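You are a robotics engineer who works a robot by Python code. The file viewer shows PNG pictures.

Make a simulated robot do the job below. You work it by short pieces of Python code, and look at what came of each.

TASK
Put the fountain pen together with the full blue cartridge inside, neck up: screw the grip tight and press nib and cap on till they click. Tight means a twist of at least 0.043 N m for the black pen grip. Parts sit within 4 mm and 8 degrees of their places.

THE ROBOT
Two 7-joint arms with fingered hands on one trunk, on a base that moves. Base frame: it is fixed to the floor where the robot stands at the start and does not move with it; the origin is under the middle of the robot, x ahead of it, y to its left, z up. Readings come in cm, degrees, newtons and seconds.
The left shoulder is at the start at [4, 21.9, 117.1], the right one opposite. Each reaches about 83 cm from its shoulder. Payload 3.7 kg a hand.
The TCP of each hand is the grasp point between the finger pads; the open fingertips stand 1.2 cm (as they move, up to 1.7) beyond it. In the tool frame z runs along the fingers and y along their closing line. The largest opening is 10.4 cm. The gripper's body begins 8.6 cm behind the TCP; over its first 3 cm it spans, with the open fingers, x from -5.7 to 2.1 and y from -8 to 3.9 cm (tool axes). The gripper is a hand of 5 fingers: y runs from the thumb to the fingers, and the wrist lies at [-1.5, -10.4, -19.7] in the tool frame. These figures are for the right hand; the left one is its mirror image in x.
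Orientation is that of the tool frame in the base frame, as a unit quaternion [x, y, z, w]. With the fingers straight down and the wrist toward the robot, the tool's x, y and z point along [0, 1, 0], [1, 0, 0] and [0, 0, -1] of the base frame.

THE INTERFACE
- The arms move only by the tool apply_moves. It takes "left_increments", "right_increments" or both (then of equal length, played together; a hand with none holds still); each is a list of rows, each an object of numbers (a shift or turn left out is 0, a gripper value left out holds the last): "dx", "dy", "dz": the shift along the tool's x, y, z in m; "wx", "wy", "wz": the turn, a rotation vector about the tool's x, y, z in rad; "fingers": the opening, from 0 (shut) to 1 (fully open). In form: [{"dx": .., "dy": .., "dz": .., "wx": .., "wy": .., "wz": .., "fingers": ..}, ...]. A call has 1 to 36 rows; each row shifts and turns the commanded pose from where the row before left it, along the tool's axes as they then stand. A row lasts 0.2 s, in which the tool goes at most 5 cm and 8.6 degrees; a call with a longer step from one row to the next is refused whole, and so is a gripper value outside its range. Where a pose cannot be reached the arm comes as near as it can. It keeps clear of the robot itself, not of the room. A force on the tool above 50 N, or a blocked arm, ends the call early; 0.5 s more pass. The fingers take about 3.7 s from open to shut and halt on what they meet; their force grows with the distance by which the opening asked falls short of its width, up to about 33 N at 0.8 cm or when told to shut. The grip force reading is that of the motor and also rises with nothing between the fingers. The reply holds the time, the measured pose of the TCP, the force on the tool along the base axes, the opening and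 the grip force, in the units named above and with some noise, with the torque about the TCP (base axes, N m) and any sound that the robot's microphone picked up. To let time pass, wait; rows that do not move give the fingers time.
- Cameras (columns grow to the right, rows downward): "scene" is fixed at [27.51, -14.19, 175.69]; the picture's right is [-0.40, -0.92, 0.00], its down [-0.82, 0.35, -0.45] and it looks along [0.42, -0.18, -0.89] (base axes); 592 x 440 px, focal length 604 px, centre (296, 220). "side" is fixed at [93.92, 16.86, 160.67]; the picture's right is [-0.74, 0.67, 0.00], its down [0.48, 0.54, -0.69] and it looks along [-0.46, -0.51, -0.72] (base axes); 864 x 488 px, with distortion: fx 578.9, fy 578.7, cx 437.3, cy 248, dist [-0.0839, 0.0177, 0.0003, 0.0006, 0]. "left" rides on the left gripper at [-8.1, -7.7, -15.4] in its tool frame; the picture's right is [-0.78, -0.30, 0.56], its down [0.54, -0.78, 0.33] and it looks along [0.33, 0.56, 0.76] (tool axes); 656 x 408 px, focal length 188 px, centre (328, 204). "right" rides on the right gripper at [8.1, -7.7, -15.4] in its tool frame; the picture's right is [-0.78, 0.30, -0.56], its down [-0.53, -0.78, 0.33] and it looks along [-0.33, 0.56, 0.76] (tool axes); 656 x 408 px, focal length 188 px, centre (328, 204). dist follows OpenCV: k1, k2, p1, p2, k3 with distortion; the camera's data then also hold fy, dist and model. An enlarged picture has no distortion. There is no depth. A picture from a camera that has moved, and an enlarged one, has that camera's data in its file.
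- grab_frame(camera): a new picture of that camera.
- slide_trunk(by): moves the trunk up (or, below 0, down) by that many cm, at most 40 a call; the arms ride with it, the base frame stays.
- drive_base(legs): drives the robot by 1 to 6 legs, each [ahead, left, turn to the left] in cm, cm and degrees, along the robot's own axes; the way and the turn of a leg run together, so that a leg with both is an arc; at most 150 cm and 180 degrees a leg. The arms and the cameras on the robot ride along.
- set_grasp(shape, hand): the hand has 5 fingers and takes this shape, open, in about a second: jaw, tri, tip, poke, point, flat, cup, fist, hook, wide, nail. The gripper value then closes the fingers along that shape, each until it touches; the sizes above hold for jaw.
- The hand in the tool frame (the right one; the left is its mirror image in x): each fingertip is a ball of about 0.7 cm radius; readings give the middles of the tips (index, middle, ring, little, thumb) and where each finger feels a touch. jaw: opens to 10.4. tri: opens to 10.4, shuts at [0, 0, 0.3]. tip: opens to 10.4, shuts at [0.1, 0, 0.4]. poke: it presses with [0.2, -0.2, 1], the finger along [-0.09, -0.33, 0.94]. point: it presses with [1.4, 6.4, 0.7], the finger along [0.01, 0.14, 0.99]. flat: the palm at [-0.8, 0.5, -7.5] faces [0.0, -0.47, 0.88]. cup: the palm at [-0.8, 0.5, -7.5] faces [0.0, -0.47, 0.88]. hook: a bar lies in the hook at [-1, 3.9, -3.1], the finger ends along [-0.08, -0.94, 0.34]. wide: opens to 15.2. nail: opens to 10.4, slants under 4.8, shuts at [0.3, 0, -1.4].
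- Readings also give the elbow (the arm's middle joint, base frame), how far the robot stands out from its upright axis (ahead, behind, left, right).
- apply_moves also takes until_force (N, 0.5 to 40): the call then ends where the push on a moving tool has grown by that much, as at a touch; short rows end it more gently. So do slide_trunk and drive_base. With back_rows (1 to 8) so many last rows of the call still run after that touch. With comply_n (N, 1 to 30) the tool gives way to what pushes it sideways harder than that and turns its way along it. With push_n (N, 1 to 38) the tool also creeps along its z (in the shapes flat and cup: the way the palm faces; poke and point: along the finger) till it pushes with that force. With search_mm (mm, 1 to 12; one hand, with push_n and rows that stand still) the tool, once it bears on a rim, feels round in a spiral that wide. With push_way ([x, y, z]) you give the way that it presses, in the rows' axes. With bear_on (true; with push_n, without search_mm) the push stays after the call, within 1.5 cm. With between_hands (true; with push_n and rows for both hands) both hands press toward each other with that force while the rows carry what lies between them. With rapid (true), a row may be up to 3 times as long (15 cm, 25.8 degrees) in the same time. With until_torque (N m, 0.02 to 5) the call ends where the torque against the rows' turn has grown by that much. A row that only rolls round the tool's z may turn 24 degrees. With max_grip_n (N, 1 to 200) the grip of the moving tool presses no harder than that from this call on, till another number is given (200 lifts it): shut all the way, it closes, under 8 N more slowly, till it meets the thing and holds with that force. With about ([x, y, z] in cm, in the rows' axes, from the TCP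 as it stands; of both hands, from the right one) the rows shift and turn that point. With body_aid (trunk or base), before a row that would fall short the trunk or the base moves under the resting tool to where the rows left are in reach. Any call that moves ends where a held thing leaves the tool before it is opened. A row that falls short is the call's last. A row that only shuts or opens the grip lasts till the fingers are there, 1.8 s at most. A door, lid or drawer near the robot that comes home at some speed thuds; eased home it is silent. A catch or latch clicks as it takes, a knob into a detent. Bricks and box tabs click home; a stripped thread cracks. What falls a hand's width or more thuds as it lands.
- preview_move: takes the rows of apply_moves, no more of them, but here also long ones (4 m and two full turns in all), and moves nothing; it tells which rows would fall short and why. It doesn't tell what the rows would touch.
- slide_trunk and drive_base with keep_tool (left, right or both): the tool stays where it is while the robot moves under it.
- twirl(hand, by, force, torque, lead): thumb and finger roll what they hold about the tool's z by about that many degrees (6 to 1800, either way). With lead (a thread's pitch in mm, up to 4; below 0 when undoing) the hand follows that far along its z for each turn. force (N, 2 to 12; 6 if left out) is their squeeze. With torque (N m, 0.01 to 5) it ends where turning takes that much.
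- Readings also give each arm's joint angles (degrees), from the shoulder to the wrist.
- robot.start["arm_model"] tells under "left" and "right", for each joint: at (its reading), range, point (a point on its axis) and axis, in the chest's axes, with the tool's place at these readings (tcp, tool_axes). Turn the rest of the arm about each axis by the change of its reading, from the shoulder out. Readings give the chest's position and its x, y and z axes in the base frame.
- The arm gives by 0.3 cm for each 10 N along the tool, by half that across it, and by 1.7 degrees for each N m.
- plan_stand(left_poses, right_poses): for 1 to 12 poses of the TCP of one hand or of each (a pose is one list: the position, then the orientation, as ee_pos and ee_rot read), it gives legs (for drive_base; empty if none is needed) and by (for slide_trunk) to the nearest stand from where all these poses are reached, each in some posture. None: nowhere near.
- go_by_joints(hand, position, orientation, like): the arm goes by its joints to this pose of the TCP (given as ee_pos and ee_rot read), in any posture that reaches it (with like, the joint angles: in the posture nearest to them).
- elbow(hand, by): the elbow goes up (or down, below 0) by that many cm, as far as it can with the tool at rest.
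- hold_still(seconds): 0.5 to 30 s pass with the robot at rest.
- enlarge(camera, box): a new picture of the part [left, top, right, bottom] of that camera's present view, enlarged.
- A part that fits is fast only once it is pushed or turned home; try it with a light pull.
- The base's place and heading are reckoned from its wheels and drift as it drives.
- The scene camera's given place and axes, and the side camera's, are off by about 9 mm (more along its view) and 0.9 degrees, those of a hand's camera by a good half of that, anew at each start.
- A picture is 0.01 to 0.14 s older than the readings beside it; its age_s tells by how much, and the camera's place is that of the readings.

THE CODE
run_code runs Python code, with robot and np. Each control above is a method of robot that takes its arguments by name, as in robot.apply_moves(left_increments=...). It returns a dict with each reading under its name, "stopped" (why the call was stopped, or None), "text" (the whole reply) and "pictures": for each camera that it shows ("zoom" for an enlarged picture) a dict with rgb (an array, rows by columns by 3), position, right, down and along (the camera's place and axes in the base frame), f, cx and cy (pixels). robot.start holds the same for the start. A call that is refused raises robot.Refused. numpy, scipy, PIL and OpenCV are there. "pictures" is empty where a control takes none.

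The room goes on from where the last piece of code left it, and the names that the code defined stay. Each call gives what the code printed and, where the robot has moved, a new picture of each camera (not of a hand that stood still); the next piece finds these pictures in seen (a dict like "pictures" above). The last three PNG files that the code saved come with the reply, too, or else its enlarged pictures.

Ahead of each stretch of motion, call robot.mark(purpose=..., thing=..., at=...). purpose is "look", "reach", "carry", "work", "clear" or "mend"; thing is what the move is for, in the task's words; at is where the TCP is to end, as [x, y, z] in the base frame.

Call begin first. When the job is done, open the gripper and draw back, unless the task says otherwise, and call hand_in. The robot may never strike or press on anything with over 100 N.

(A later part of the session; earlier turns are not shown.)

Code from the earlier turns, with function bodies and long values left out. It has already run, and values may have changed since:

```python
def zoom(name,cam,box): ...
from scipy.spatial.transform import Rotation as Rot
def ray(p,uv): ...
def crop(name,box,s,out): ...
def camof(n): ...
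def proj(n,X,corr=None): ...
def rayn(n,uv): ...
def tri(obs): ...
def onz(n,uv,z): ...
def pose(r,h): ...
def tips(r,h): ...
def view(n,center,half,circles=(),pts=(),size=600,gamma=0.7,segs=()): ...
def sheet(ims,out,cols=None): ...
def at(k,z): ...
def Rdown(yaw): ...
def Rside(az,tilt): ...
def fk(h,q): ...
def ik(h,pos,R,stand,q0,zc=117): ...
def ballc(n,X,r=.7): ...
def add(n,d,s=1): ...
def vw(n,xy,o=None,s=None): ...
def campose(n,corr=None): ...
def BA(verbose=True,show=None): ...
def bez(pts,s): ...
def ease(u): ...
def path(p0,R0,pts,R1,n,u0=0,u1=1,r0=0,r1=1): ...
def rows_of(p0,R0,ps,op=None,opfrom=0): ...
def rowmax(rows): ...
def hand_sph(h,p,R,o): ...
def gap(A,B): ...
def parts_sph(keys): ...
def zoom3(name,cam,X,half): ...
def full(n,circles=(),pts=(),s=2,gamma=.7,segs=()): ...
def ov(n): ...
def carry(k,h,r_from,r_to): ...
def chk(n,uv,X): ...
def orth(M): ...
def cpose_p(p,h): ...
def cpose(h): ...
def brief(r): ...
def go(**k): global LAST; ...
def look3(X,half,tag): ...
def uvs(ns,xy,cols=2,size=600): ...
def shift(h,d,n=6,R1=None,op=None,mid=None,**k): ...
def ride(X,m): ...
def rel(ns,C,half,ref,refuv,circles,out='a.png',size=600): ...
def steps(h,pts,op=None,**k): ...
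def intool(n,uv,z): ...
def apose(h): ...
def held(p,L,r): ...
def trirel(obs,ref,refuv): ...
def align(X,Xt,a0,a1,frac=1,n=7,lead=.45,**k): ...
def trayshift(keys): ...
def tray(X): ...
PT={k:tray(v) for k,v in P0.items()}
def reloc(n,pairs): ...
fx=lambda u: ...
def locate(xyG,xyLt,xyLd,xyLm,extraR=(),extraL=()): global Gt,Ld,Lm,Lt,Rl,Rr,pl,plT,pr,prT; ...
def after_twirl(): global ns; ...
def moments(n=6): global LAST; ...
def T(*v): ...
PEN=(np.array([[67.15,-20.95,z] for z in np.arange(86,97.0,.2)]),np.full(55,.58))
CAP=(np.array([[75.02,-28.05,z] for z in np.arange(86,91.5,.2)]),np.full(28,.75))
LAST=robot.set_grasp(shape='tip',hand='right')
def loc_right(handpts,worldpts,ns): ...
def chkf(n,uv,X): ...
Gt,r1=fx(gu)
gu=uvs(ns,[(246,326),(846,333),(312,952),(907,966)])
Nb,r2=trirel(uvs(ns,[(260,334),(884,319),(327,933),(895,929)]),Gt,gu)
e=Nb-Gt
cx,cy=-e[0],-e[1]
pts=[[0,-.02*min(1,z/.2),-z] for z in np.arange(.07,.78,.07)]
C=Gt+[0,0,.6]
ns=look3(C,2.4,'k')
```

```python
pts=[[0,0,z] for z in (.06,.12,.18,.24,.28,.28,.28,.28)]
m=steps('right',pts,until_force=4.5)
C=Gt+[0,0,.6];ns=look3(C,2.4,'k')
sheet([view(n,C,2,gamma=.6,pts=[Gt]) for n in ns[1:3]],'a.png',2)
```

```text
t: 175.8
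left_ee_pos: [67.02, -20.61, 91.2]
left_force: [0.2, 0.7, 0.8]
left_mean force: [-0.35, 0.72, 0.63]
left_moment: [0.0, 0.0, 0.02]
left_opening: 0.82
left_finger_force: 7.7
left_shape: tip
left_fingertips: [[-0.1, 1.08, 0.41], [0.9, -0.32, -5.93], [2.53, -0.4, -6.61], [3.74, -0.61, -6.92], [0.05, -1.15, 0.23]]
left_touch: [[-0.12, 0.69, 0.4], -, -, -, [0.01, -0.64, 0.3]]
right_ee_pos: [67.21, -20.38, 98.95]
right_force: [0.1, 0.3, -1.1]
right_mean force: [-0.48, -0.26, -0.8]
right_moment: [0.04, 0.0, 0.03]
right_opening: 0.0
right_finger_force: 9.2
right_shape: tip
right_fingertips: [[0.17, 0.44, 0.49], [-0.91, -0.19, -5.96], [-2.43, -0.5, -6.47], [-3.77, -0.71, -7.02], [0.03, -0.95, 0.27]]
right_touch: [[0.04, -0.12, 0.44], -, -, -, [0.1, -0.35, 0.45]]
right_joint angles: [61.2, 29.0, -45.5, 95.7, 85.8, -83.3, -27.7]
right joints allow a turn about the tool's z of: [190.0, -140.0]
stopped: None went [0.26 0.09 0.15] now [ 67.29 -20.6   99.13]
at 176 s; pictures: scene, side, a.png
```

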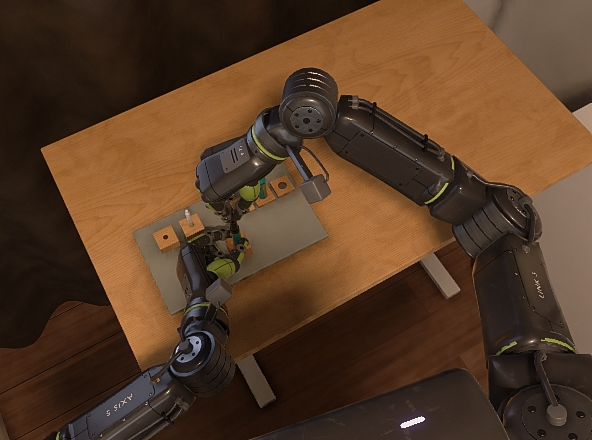

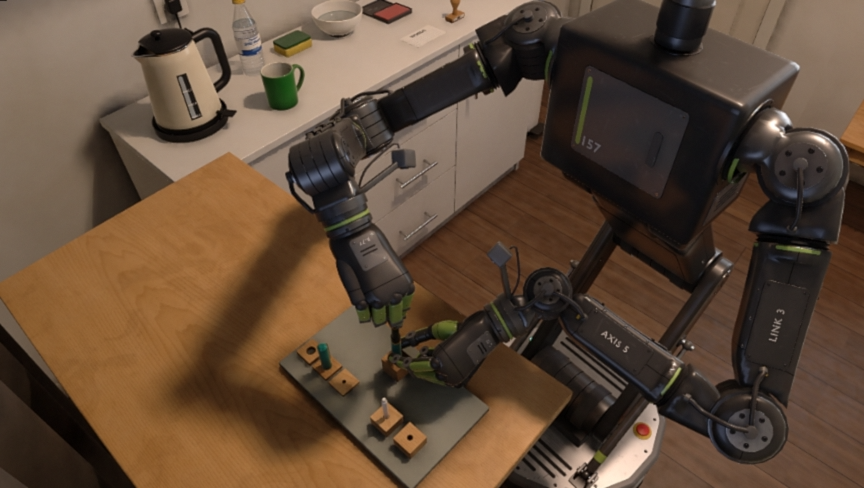

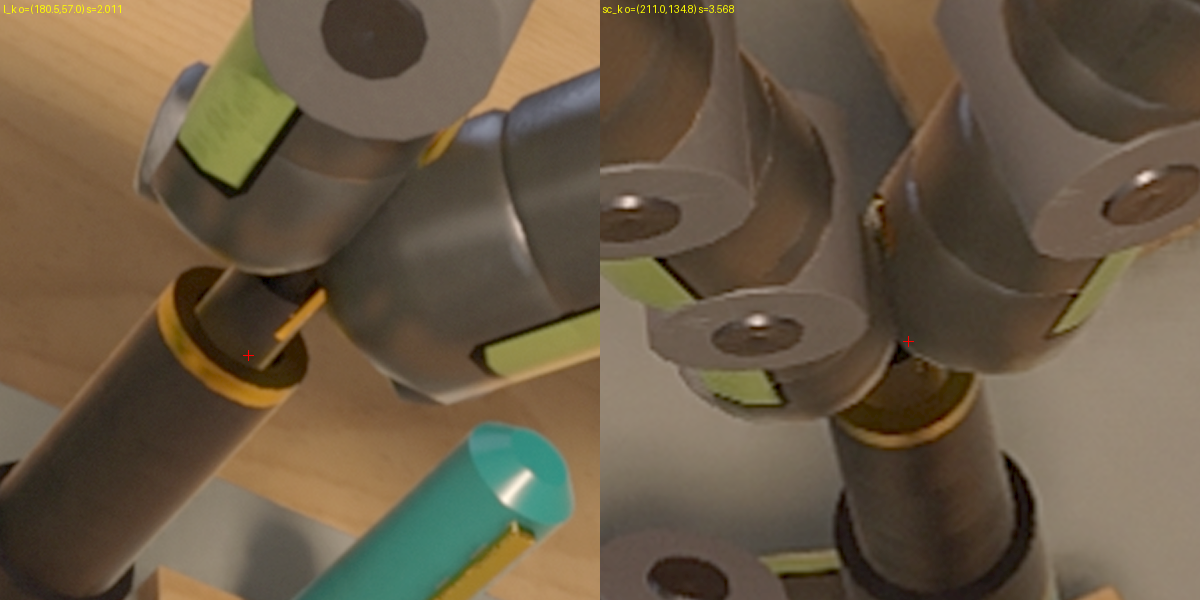

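```python
robot.mark(purpose='clear',thing='nib',at=[67.25,-20.55,102])
go(right_increments=[{'fingers':2.6/10.4}])
C=Gt+[0,0,.8];ns=look3(C,2.6,'k')
sheet([view(n,C,2.4,gamma=.6,pts=[Gt]) for n in ns[:3]],'b.png',3)
pr0,Rr0=apose('right');Rc=Rdown(88)
CG=np.array([75.02,-28.05,90.8]);tc=CG-Rc.apply([-.02,-.07,.38]);hov=tc+[0,0,2.6]
PEN2=(np.vstack([PEN[0]+[.1,.1,0],[[67.25,-20.85,z] for z in np.arange(97,99.4,.2)]]),np.r_[PEN[1],np.full(len(np.arange(97,99.4,.2)),.38)])
ps=path(pr0,Rr0,[pr0+[1,0,5],hov+[0,0,10],hov],Rc,16,r0=.1)
print([(gap(PEN2,hand_sph('right',a,b,2.6))[0],gap(CAP,hand_sph('right',a,b,2.6))[0]) for a,b in ps])
assert min(gap(PEN2,hand_sph('right',a,b,2.6))[0] for a,b in ps)>.3
rr=rows_of(pr0,Rr0,ps);pv=robot.preview_move(right_increments=rr+[{'dz':.026}]);print(pv['text'])
assert 'every row is in reach' in pv['text']
robot.mark(purpose='reach',thing='cap',at=[float(v) for v in tc])
go(right_increments=rr);p,R=cpose('right');print(hov,p)
C=CG+[0,0,1.3];ns=look3(C,4.6,'j')
sheet([view(n,C,4.4,[],[PT['cap_top'],PT['nb++'],PT['nb-+'],PT['nb--']]) for n in ns],'a.png',2)
```

```text
t: 177.3
left_ee_pos: [67.02, -20.65, 91.17]
left_force: [0.5, 0.6, -0.4]
left_mean force: [0.06, 0.04, 0.21]
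left_moment: [0.0, 0.0, 0.02]
left_opening: 0.82
left_finger_force: 7.9
left_shape: tip
left_fingertips: [[-0.1, 1.08, 0.41], [0.9, -0.32, -5.93], [2.53, -0.4, -6.61], [3.74, -0.61, -6.92], [0.05, -1.15, 0.23]]
left_touch: [[-0.12, 0.62, 0.39], -, -, -, [0.05, -0.73, 0.27]]
right_ee_pos: [67.22, -20.39, 98.97]
right_force: [-0.1, -0.4, -0.7]
right_mean force: [0.27, 0.1, -0.2]
right_moment: [0.01, 0.01, 0.04]
right_opening: 2.87
right_finger_force: 0.1
right_shape: tip
right_fingertips: [[0.16, 2.01, 0.41], [-0.9, -0.48, -4.77], [-2.43, -0.7, -5.65], [-3.7, -0.7, -6.26], [0.02, -2.1, 0.32]]
right_joint angles: [61.2, 29.0, -45.5, 95.7, 85.8, -83.3, -27.6]
right joints allow a turn about the tool's z of: [190.0, -140.0]
[(0.4, 10.7), (0.5, 10.8), (0.6, 11.0), (1.1, 11.1), (1.7, 11.1), (2.2, 10.8), (3.0, 10.2), (4.0, 9.4), (5.0, 8.4), (5.7, 7.2), (5.9, 5.8), (6.2, 4.4), (6.5, 3.1), (6.4, 2.1), (6.4, 1.4), (6.4, 1.2)]
every row is in reach
right fingertips at the last pose, as now bent (base frame): [[75.0, -26.1, 90.7], [75.9, -28.7, 96.0], [77.5, -28.9, 96.8], [78.7, -29.0, 97.5], [74.9, -30.2, 90.9]]
t: 180.9
left_ee_pos: [67.02, -20.65, 91.17]
left_force: [-0.5, 0.3, -0.1]
left_moment: [-0.01, 0.01, -0.03]
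left_opening: 0.78
left_finger_force: 7.8
left_shape: tip
left_fingertips: [[-0.1, 1.08, 0.41], [0.9, -0.32, -5.93], [2.53, -0.4, -6.61], [3.74, -0.61, -6.92], [0.05, -1.15, 0.23]]
left_touch: [[-0.07, 0.59, 0.43], -, -, -, [-0.05, -0.67, 0.26]]
right_ee_pos: [74.93, -28.08, 93.75]
right_force: [0.6, -0.6, -0.2]
right_moment: [-0.01, -0.02, -0.03]
right_opening: 2.86
right_finger_force: 0.0
right_shape: tip
right_fingertips: [[0.16, 2.01, 0.41], [-0.78, -0.39, -4.77], [-2.51, -0.77, -5.54], [-3.67, -0.91, -6.12], [0.02, -2.1, 0.32]]
right_joint angles: [64.1, 26.8, -46.0, 69.1, 87.2, -88.0, -56.1]
right joints allow a turn about the tool's z of: [220.0, -50.0]
[ 75.00245515 -27.97934465  93.78      ] [ 74.90632842 -28.18270287  93.97090378]
at 181 s; pictures: scene, right, side, b.png, a.png
```

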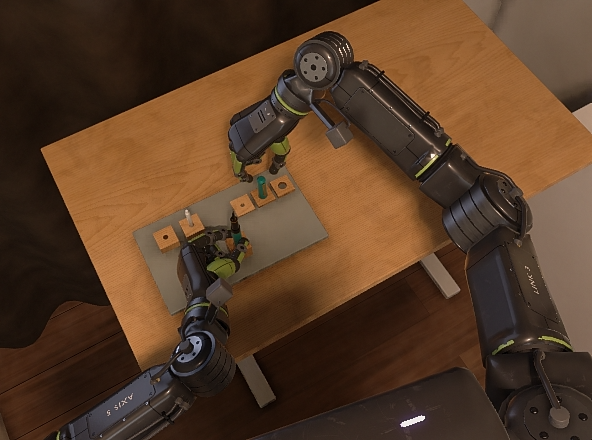

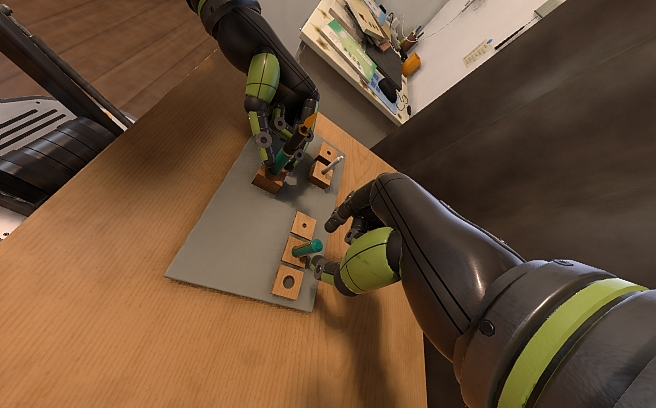

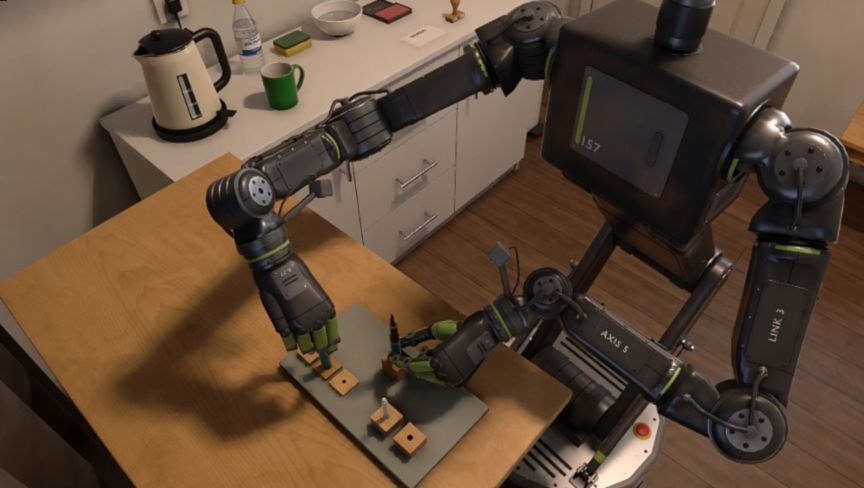

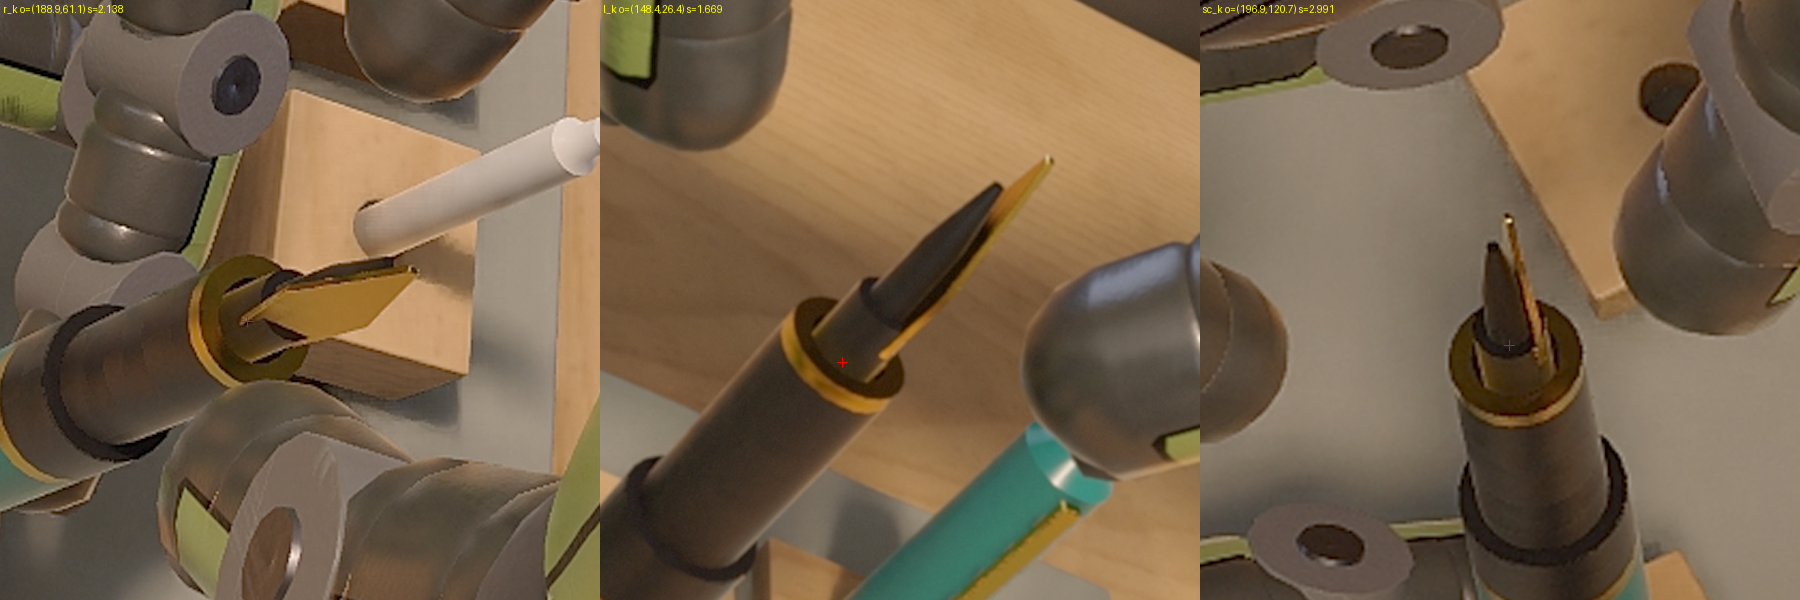

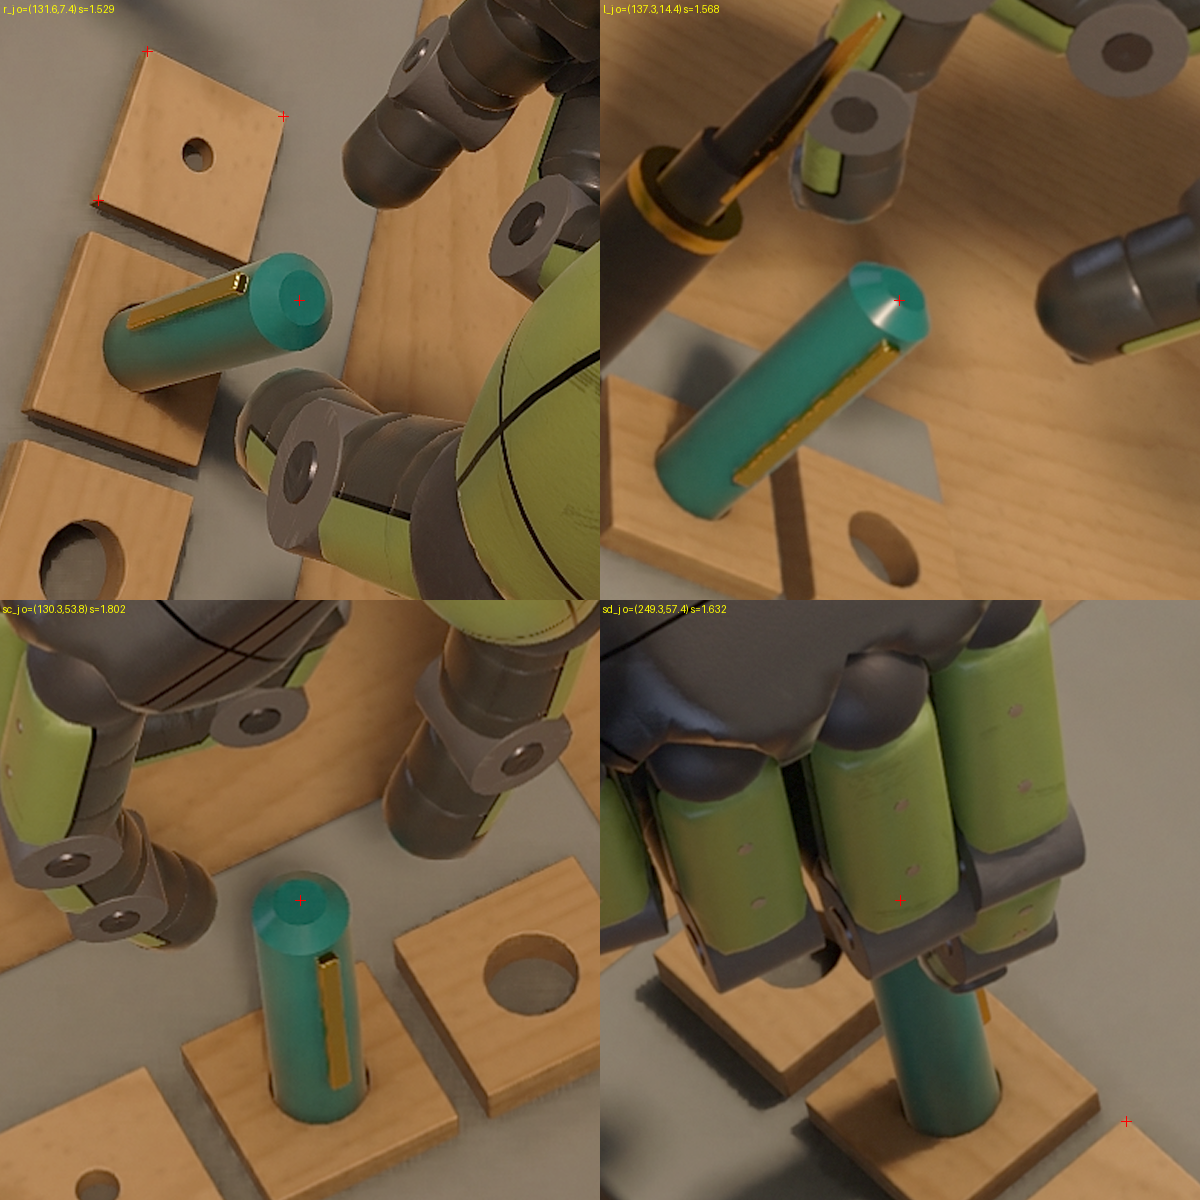

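```python
t,H=loc_right([[(300,472),None,(521,757),None],[(416,55),None,(119,921),None],[(526,224),None,(259,718),None]],[((302,298),PT['cap_top']),((285,114),PT['nb++']),((148,49),PT['nb-+']),((97,200),PT['nb--'])],ns)
prT=p+t+[0,0,-.03];print(R.inv().apply(H-prT).round(2));e=R.inv().apply(CG-prT);print(e)
d=e-[-.02,-.09,.38];assert np.linalg.norm(d[:2])<.5
m=shift('right',R.apply(d),7,mid=R.apply(d*[1,1,.3]));p,R=m[2:]
C=CG+[0,0,.5];ns=look3(C,4.6,'j')
sheet([view(n,C,4.4,[],[PT['cap_top'],PT['nb++'],PT['nb-+'],PT['nb--']]) for n in ns],'a.png',2)
```

```text
loc [ 0.03  0.   -0.09] res 0.03
[[ 0.78 -3.1  -1.56]
 [ 0.8   3.03 -0.85]
 [-0.3   0.38 -3.01]]
[-0.06986507  0.12716147  3.04897694]
t: 182.5
left_ee_pos: [67.03, -20.65, 91.17]
left_force: [-0.2, 0.3, 0.3]
left_moment: [0.02, 0.0, -0.01]
left_opening: 0.78
left_finger_force: 8.2
left_shape: tip
left_fingertips: [[-0.1, 1.08, 0.41], [0.9, -0.32, -5.93], [2.53, -0.4, -6.61], [3.74, -0.61, -6.92], [0.05, -1.15, 0.23]]
left_touch: [[-0.07, 0.59, 0.33], -, -, -, [-0.12, -0.68, 0.3]]
right_ee_pos: [74.99, -27.94, 91.01]
right_force: [-0.1, 0.6, 0.1]
right_moment: [0.02, -0.01, 0.03]
right_opening: 2.86
right_finger_force: 0.1
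right_shape: tip
right_fingertips: [[0.16, 2.01, 0.41], [-0.78, -0.39, -4.77], [-2.51, -0.77, -5.54], [-3.67, -0.91, -6.12], [0.02, -2.1, 0.32]]
right_joint angles: [61.8, 26.1, -46.5, 67.8, 86.0, -85.7, -58.3]
right joints allow a turn about the tool's z of: [220.0, -50.0]
asked [ 0.07  0.22 -2.67] went [-0.01  0.21 -2.83] now [ 74.9  -27.97  91.14] turned [ 0.03 -0.03  0.04]
at 183 s; pictures: scene, right, side, a.png
```

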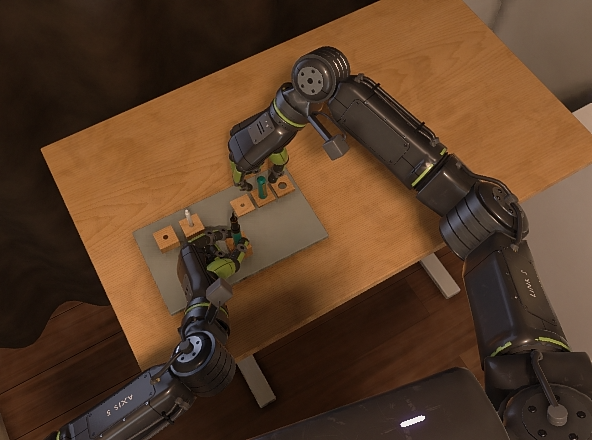

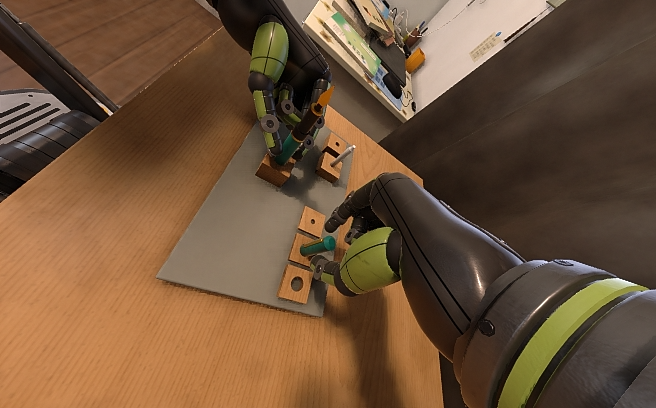

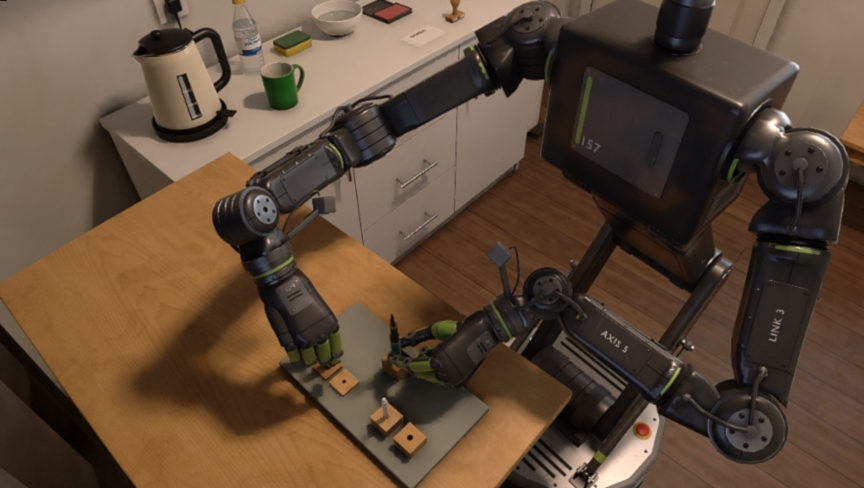

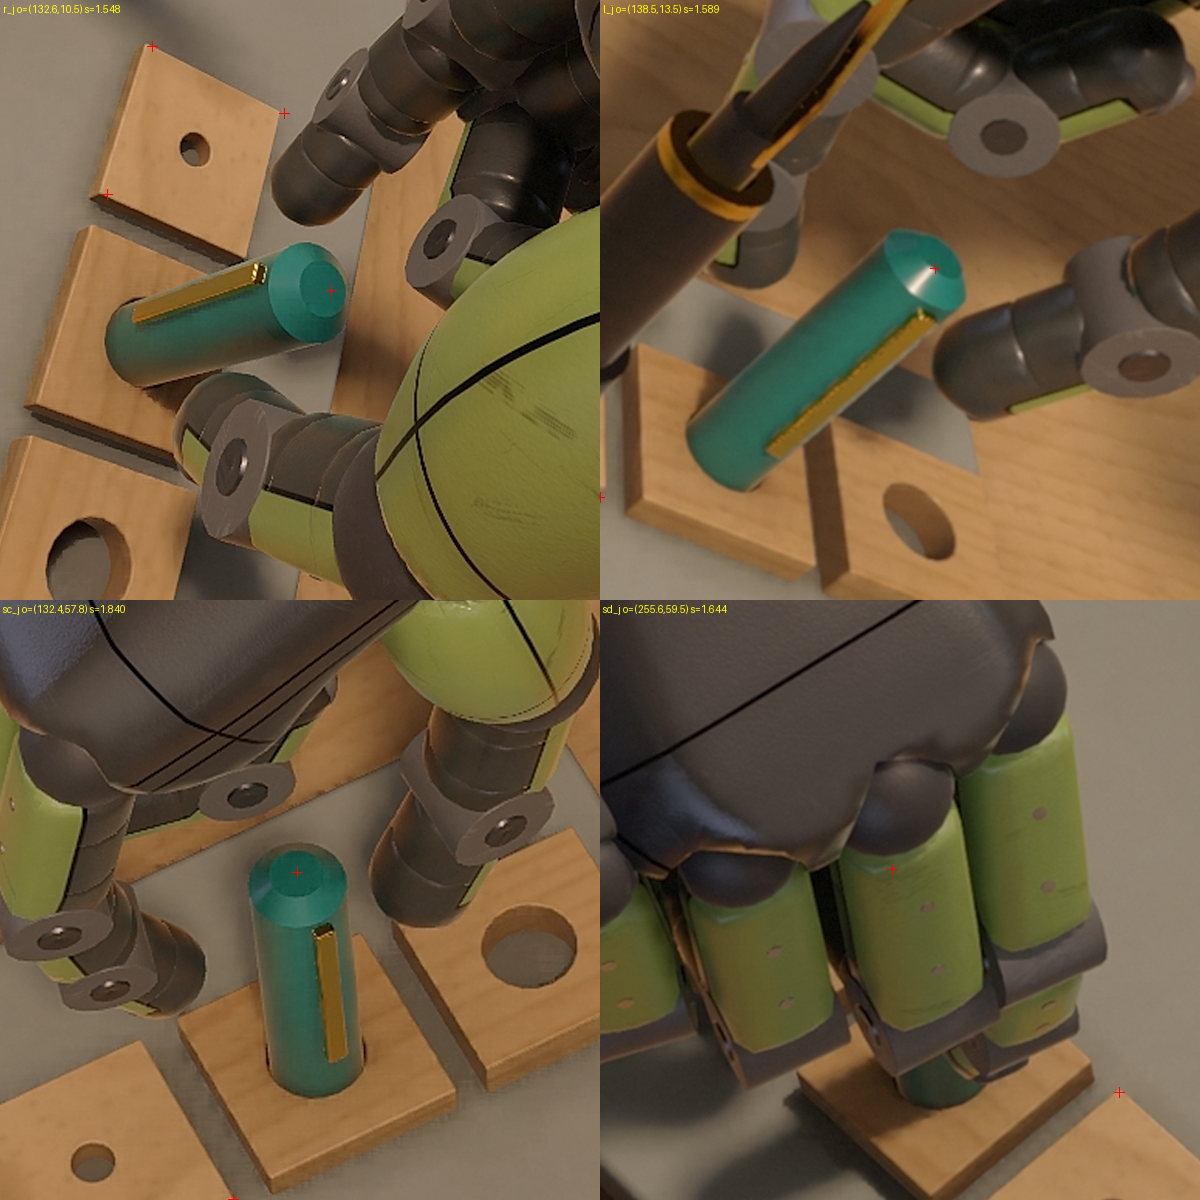

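```python
t,H=loc_right([[(231,467),None,(506,830),None],[(338,84),None,(111,990),None],[(439,238),None,(247,795),None]],[((320,288),PT['cap_top']),((280,112),PT['nb++']),((145,43),PT['nb-+']),((97,195),PT['nb--'])],ns)
prT=p+t;print(R.inv().apply(H-prT).round(2));e=R.inv().apply(CG-prT);print(e)
assert abs(e[0]+.02)<.13 and abs(e[1]+.09)<.16
go(right_increments=[{'fingers':0}],max_grip_n=9)
C=CG+[0,0,-.5];ns=look3(C,4.6,'j')
sheet([view(n,C,4.2,[],[PT['cap_top']]) for n in ns[:3]],'a.png',3)
```

```text
loc [ 0.15  0.05 -0.  ] res 0.04
[[ 0.81 -3.11 -1.55]
 [ 0.82  3.02 -0.84]
 [-0.28  0.4  -2.97]]
[ 0.02675309 -0.1376141   0.3338219 ]
t: 184.2
left_ee_pos: [67.02, -20.65, 91.17]
left_force: [0.0, 0.7, -0.5]
left_mean force: [0.02, 0.04, -0.11]
left_moment: [0.0, -0.03, 0.03]
left_opening: 0.78
left_finger_force: 7.6
left_shape: tip
left_fingertips: [[-0.1, 1.08, 0.41], [0.9, -0.32, -5.93], [2.53, -0.4, -6.61], [3.74, -0.61, -6.92], [0.05, -1.15, 0.23]]
left_touch: [[0.02, 0.62, 0.38], -, -, -, [-0.15, -0.67, 0.25]]
right_ee_pos: [74.99, -27.95, 91.02]
right_force: [0.4, 0.3, 0.1]
right_mean force: [0.19, 0.01, 0.04]
right_moment: [0.01, 0.02, -0.02]
right_opening: 1.17
right_finger_force: 9.4
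right_shape: tip
right_fingertips: [[0.11, 1.19, 0.42], [-0.78, -0.43, -5.23], [-2.51, -0.71, -6.09], [-3.59, -0.75, -6.69], [0.04, -1.15, 0.28]]
right_touch: [[0.12, 0.71, 0.21], -, -, -, [0.09, -0.57, 0.29]]
right_joint angles: [61.8, 26.1, -46.5, 67.9, 86.0, -85.7, -58.2]
right joints allow a turn about the tool's z of: [220.0, -50.0]
at 184 s; pictures: scene, right, side, a.png
```

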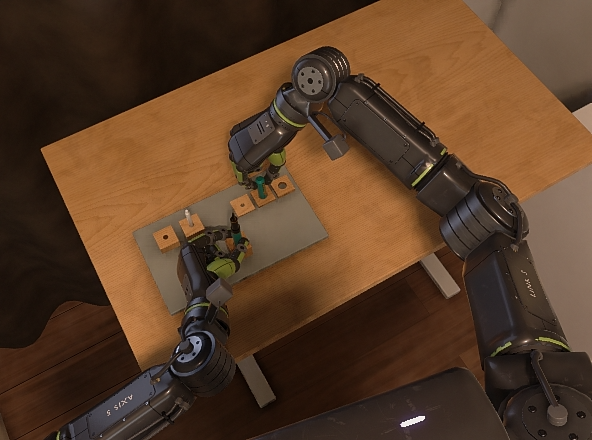

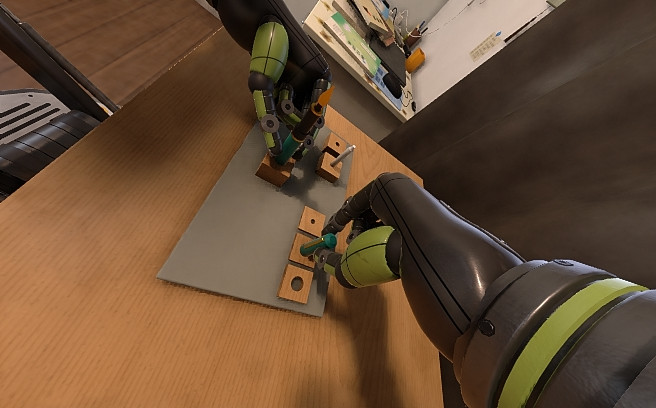

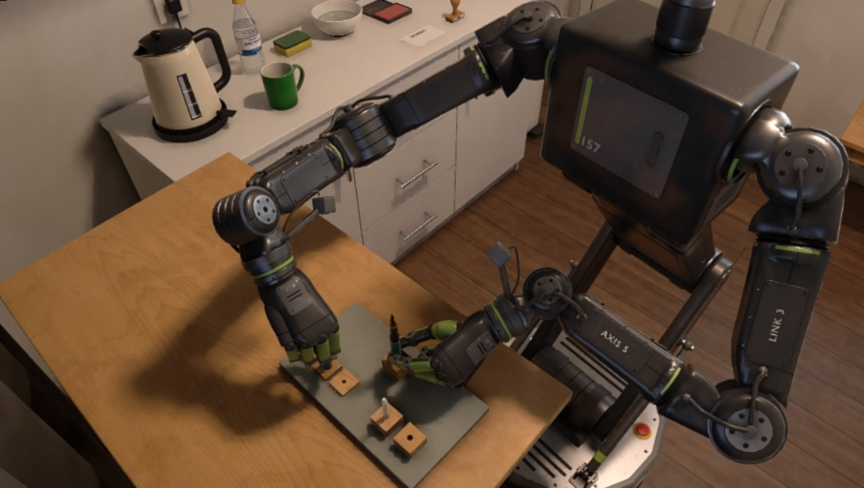

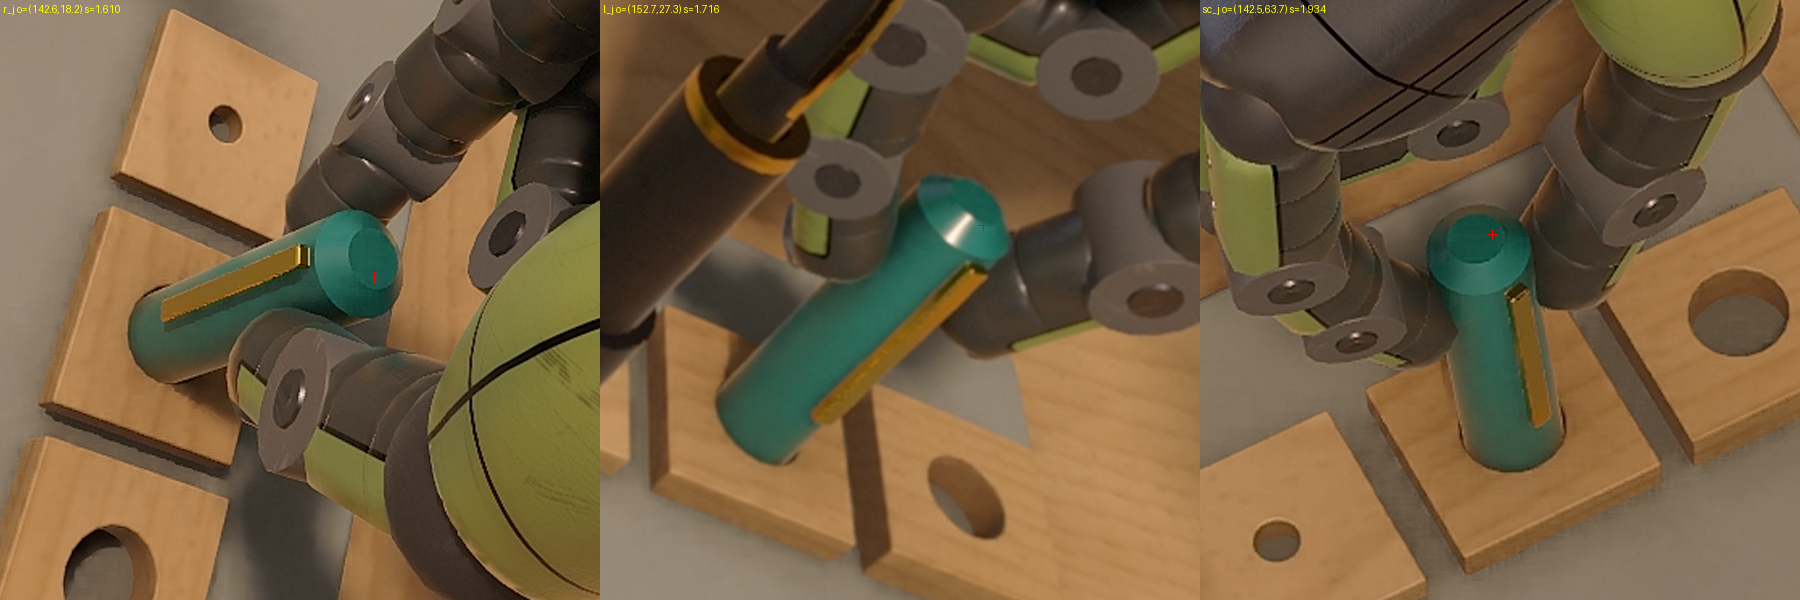

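```python
pr0,Rr0=prT,cpose('right')[1]
Rw=Rot.from_euler('x',2,degrees=True)*Rdown(84);tgt=np.array([67.25,-20.88,105.7])
ps=path(pr0,Rr0,[pr0+[0,0,7],pr0+[0,0,16],tgt+[1.5,-1.3,2.5],tgt],Rw,22,r0=.3,r1=.9)
print([gap(PEN2,held(a,5.3,.9))[0] for a,b in ps])
rr=rows_of(pr0,Rr0,ps);print(rowmax(rr))
assert min(gap(PEN2,held(a,5.3,.9))[0] for a,b in ps)>.25
pv=robot.preview_move(right_increments=rr);print(pv['text']);assert 'every row is in reach' in pv['text']
robot.mark(purpose='carry',thing='cap',at=[67.25,-20.9,99.8])
go(right_increments=rr);print(tgt,cpose('right')[0])
C=np.array([67.25,-20.9,101.5]);ns=look3(C,6.5,'k')
sheet([view(n,C,h) for n,h in zip(ns,(4,6.5,4,4.5))],'a.png',2)
```

```text
[9.0, 9.0, 9.0, 9.0, 9.0, 8.9, 8.7, 8.4, 7.9, 7.3, 6.5, 5.5, 4.6, 3.7, 2.9, 2.3, 1.7, 1.2, 0.9, 0.6, 0.5, 0.4]
(np.float64(1.75), np.float64(0.52))
every row is in reach
right fingertips at the last pose, as now bent (base frame): [[67.3, -19.7, 105.2], [68.0, -21.5, 110.8], [69.7, -22.0, 111.7], [70.8, -22.2, 112.2], [67.1, -22.0, 105.3]]
t: 188.8
left_ee_pos: [67.03, -20.63, 91.17]
left_force: [0.4, 0.1, 0.7]
left_moment: [0.02, -0.01, 0.03]
left_opening: 0.78
left_finger_force: 8.3
left_shape: tip
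left_fingertips: [[-0.1, 1.08, 0.41], [0.9, -0.32, -5.93], [2.53, -0.4, -6.61], [3.74, -0.61, -6.92], [-0.1, -1.2, 0.29]]
left_touch: [[-0.15, 0.6, 0.34], -, -, -, [-0.09, -0.75, 0.31]]
right_ee_pos: [67.29, -20.88, 105.58]
right_force: [-0.8, 0.4, -0.8]
right_moment: [-0.01, 0.02, -0.02]
right_opening: 1.19
right_finger_force: 9.3
right_shape: tip
right_fingertips: [[0.11, 1.19, 0.42], [-0.79, -0.32, -5.78], [-2.47, -0.34, -6.47], [-3.63, -0.64, -7.06], [0.1, -1.27, 0.3]]
right_touch: [[0.14, 0.64, 0.31], -, -, -, [0.02, -0.59, 0.24]]
right_joint angles: [70.4, 26.1, -44.0, 92.2, 89.5, -91.7, -25.4]
right joints allow a turn about the tool's z of: [220.0, -130.0]
[ 67.25 -20.88 105.7 ] [ 67.33807763 -20.76840939 105.74954015]
at 189 s; pictures: scene, right, side, a.png
```

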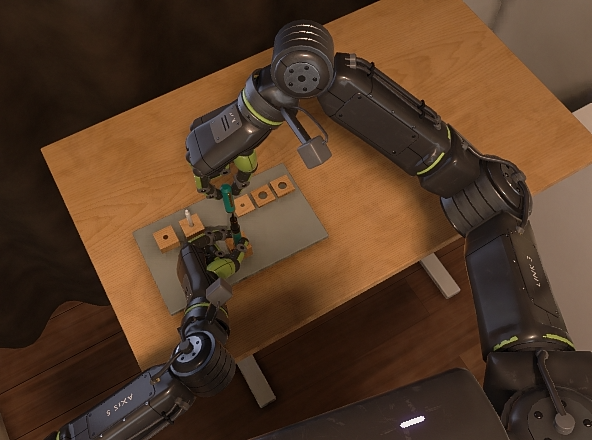

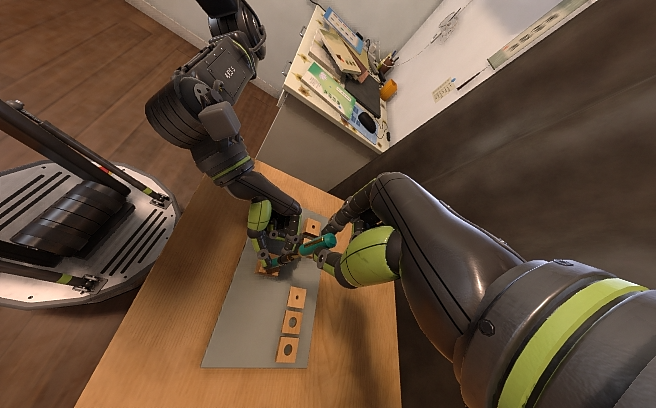

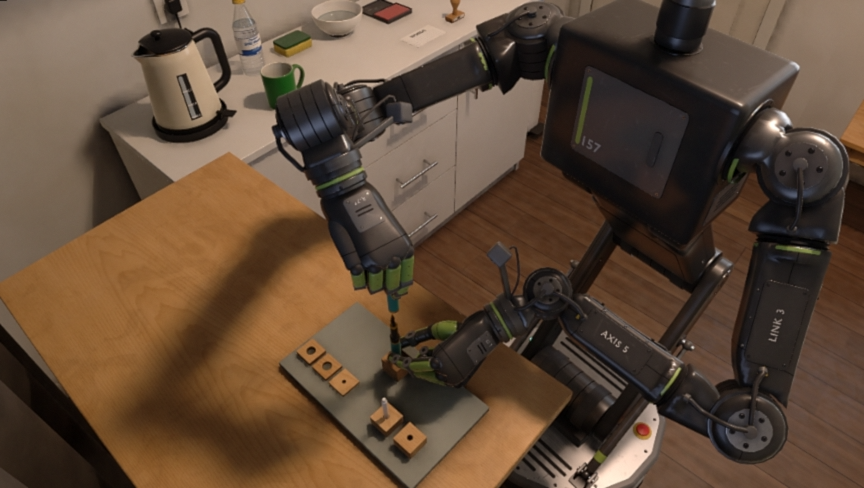

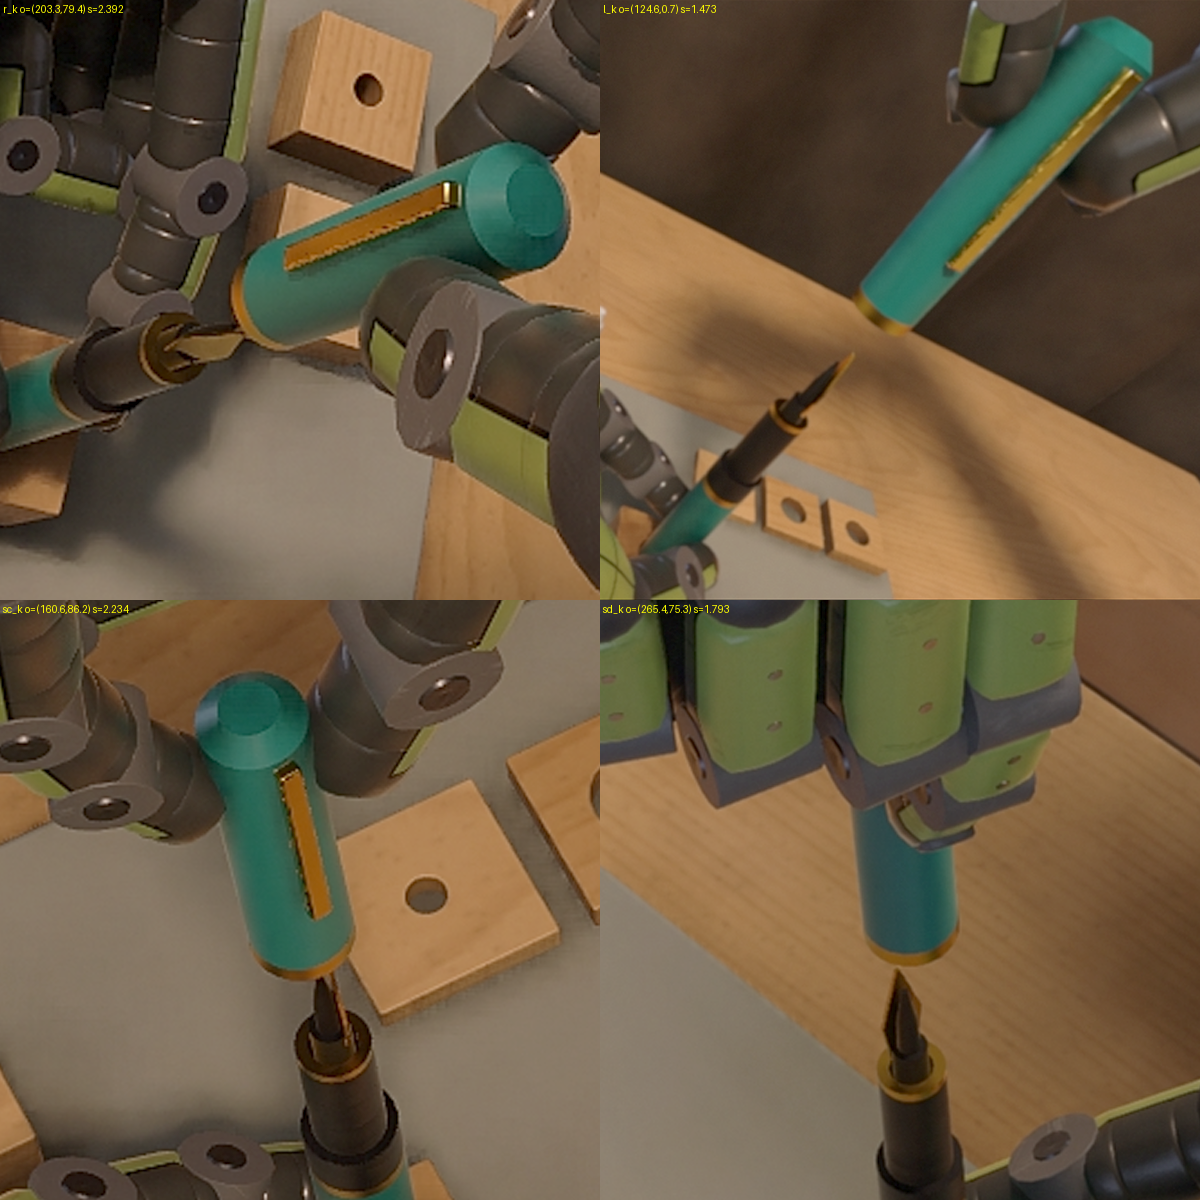

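```python
gu=uvs(ns,[(177,348),(792,414),(333,1042),(911,1068)]);Gt,r1=fx(gu);print('Gt',Gt.round(2),r1)
Kb,r2=trirel(uvs(ns,[(277,295),(880,316),(304,935),(912,927)]),Gt,gu);print('Kb',Kb.round(2),r2)
Kt,r3=trirel(uvs(ns,[(536,200),(1130,27),(248,708),None]),Gt,gu);print('Kt',Kt.round(2),r3)
axb=Gt-tray(at('barrel_top',86.1));axb/=np.linalg.norm(axb)
ax=(Kt-Kb)/np.linalg.norm(Kt-Kb);print(ax,axb,np.linalg.norm(Kt-Kb),Kb-Gt)
rel(ns,Gt+[0,0,3.3],3.4,Gt,gu,[(Gt,.53,axb),(Kb,.72,ax),(Kb+2.5*ax,.72,ax),(Kt-.4*ax,.72,ax)])
```

```text
Gt [ 67.31 -20.94  97.22] [0.0, 0.0]
Kb [ 67.12 -20.82 100.83] [0.02, 0.01, 0.03, 0.02]
Kt [ 67.18 -20.73 106.87] [0.04, 0.08, 0.05]
[0.00920207 0.01489806 0.99984667] [-0.00198796 -0.0027917   0.99999413] 6.0439907740486 [-0.18214277  0.12480819  3.60242962]
at 189 s; pictures: a.png
```

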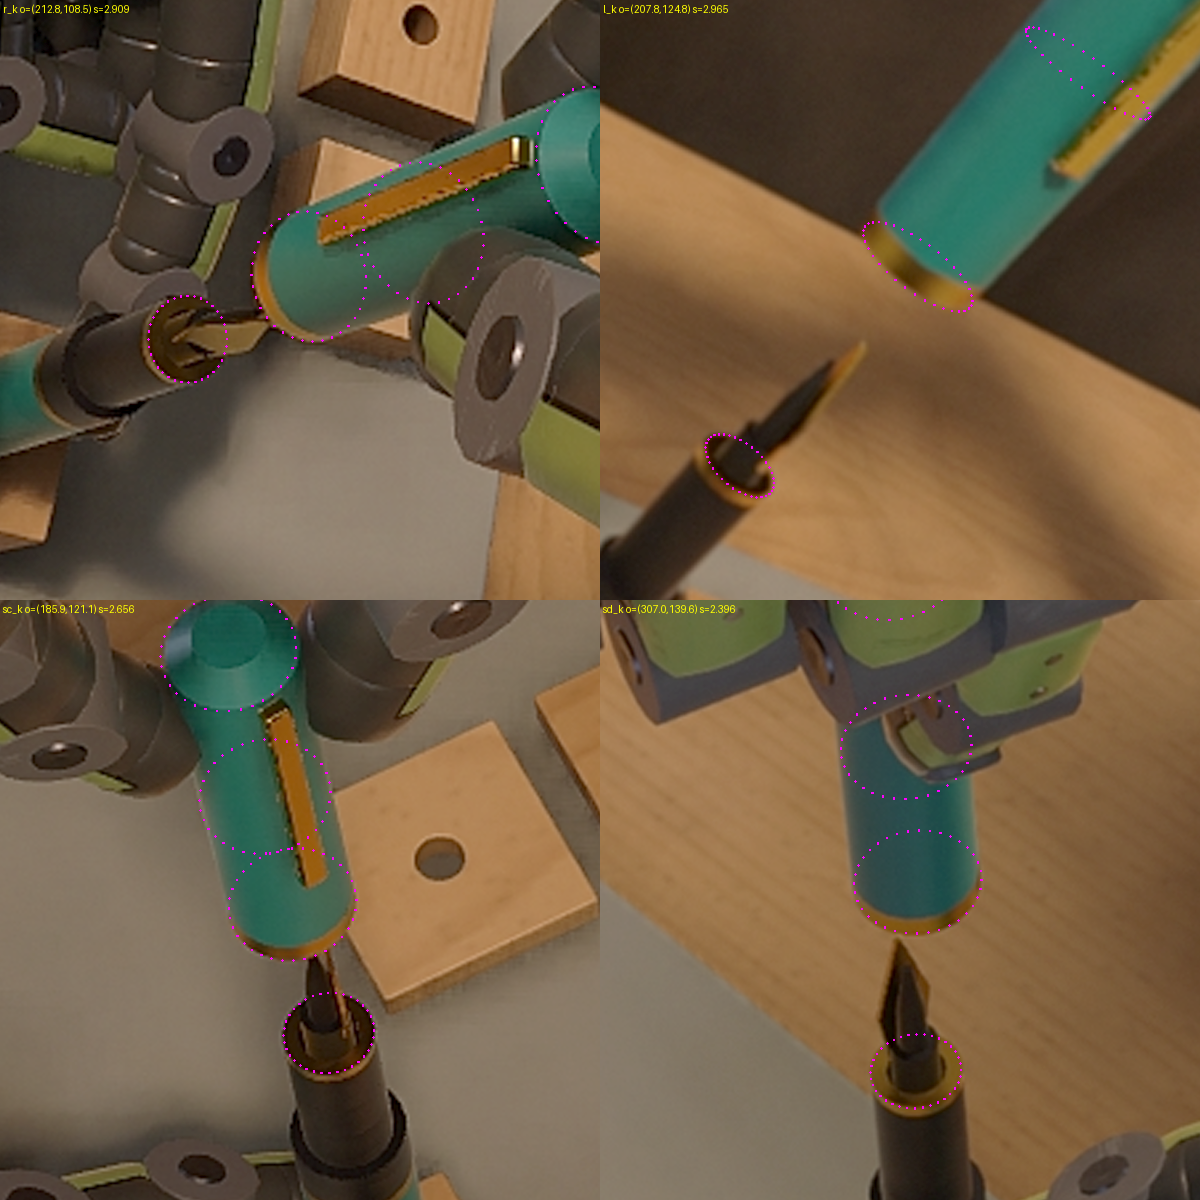

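```python
p,R=cpose('right');dR=Rot.from_rotvec(np.cross(ax,axb));d=Gt+.6*axb-dR.apply(Kb-p)-p
ps=path(p,R,[p+d*[1,1,.08],p+d*[1,1,.35],p+d],dR*R,10,r1=.55)
go(right_increments=rows_of(p,R,ps),until_force=2.5);print(LAST['stopped'])
C=Gt+[0,0,.2];ns=look3(C,2.4,'k')
sheet([view(n,C,2.2,gamma=.6,pts=[Gt]) for n in ns],'a.png',2)
```

```text
t: 191.2
left_ee_pos: [67.02, -20.64, 91.18]
left_force: [-0.5, -0.1, -0.6]
left_moment: [0.0, 0.0, -0.02]
left_opening: 0.74
left_finger_force: 8.4
left_shape: tip
left_fingertips: [[-0.1, 1.08, 0.41], [0.9, -0.32, -5.93], [2.53, -0.4, -6.61], [3.74, -0.61, -6.92], [0.01, -1.19, 0.33]]
left_touch: [[-0.05, 0.52, 0.38], -, -, -, [0.05, -0.69, 0.3]]
right_ee_pos: [67.44, -21.01, 102.82]
right_force: [0.0, 0.4, -0.5]
right_moment: [0.02, 0.01, 0.0]
right_opening: 1.19
right_finger_force: 9.2
right_shape: tip
right_fingertips: [[0.11, 1.19, 0.42], [-0.79, -0.32, -5.78], [-2.47, -0.34, -6.47], [-3.63, -0.64, -7.06], [0.1, -1.27, 0.3]]
right_touch: [[0.2, 0.7, 0.3], -, -, -, [-0.01, -0.59, 0.34]]
right_joint angles: [66.1, 27.5, -44.2, 93.9, 87.7, -88.7, -27.8]
right joints allow a turn about the tool's z of: [220.0, -130.0]
None
at 191 s; pictures: scene, right, side, a.png
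```

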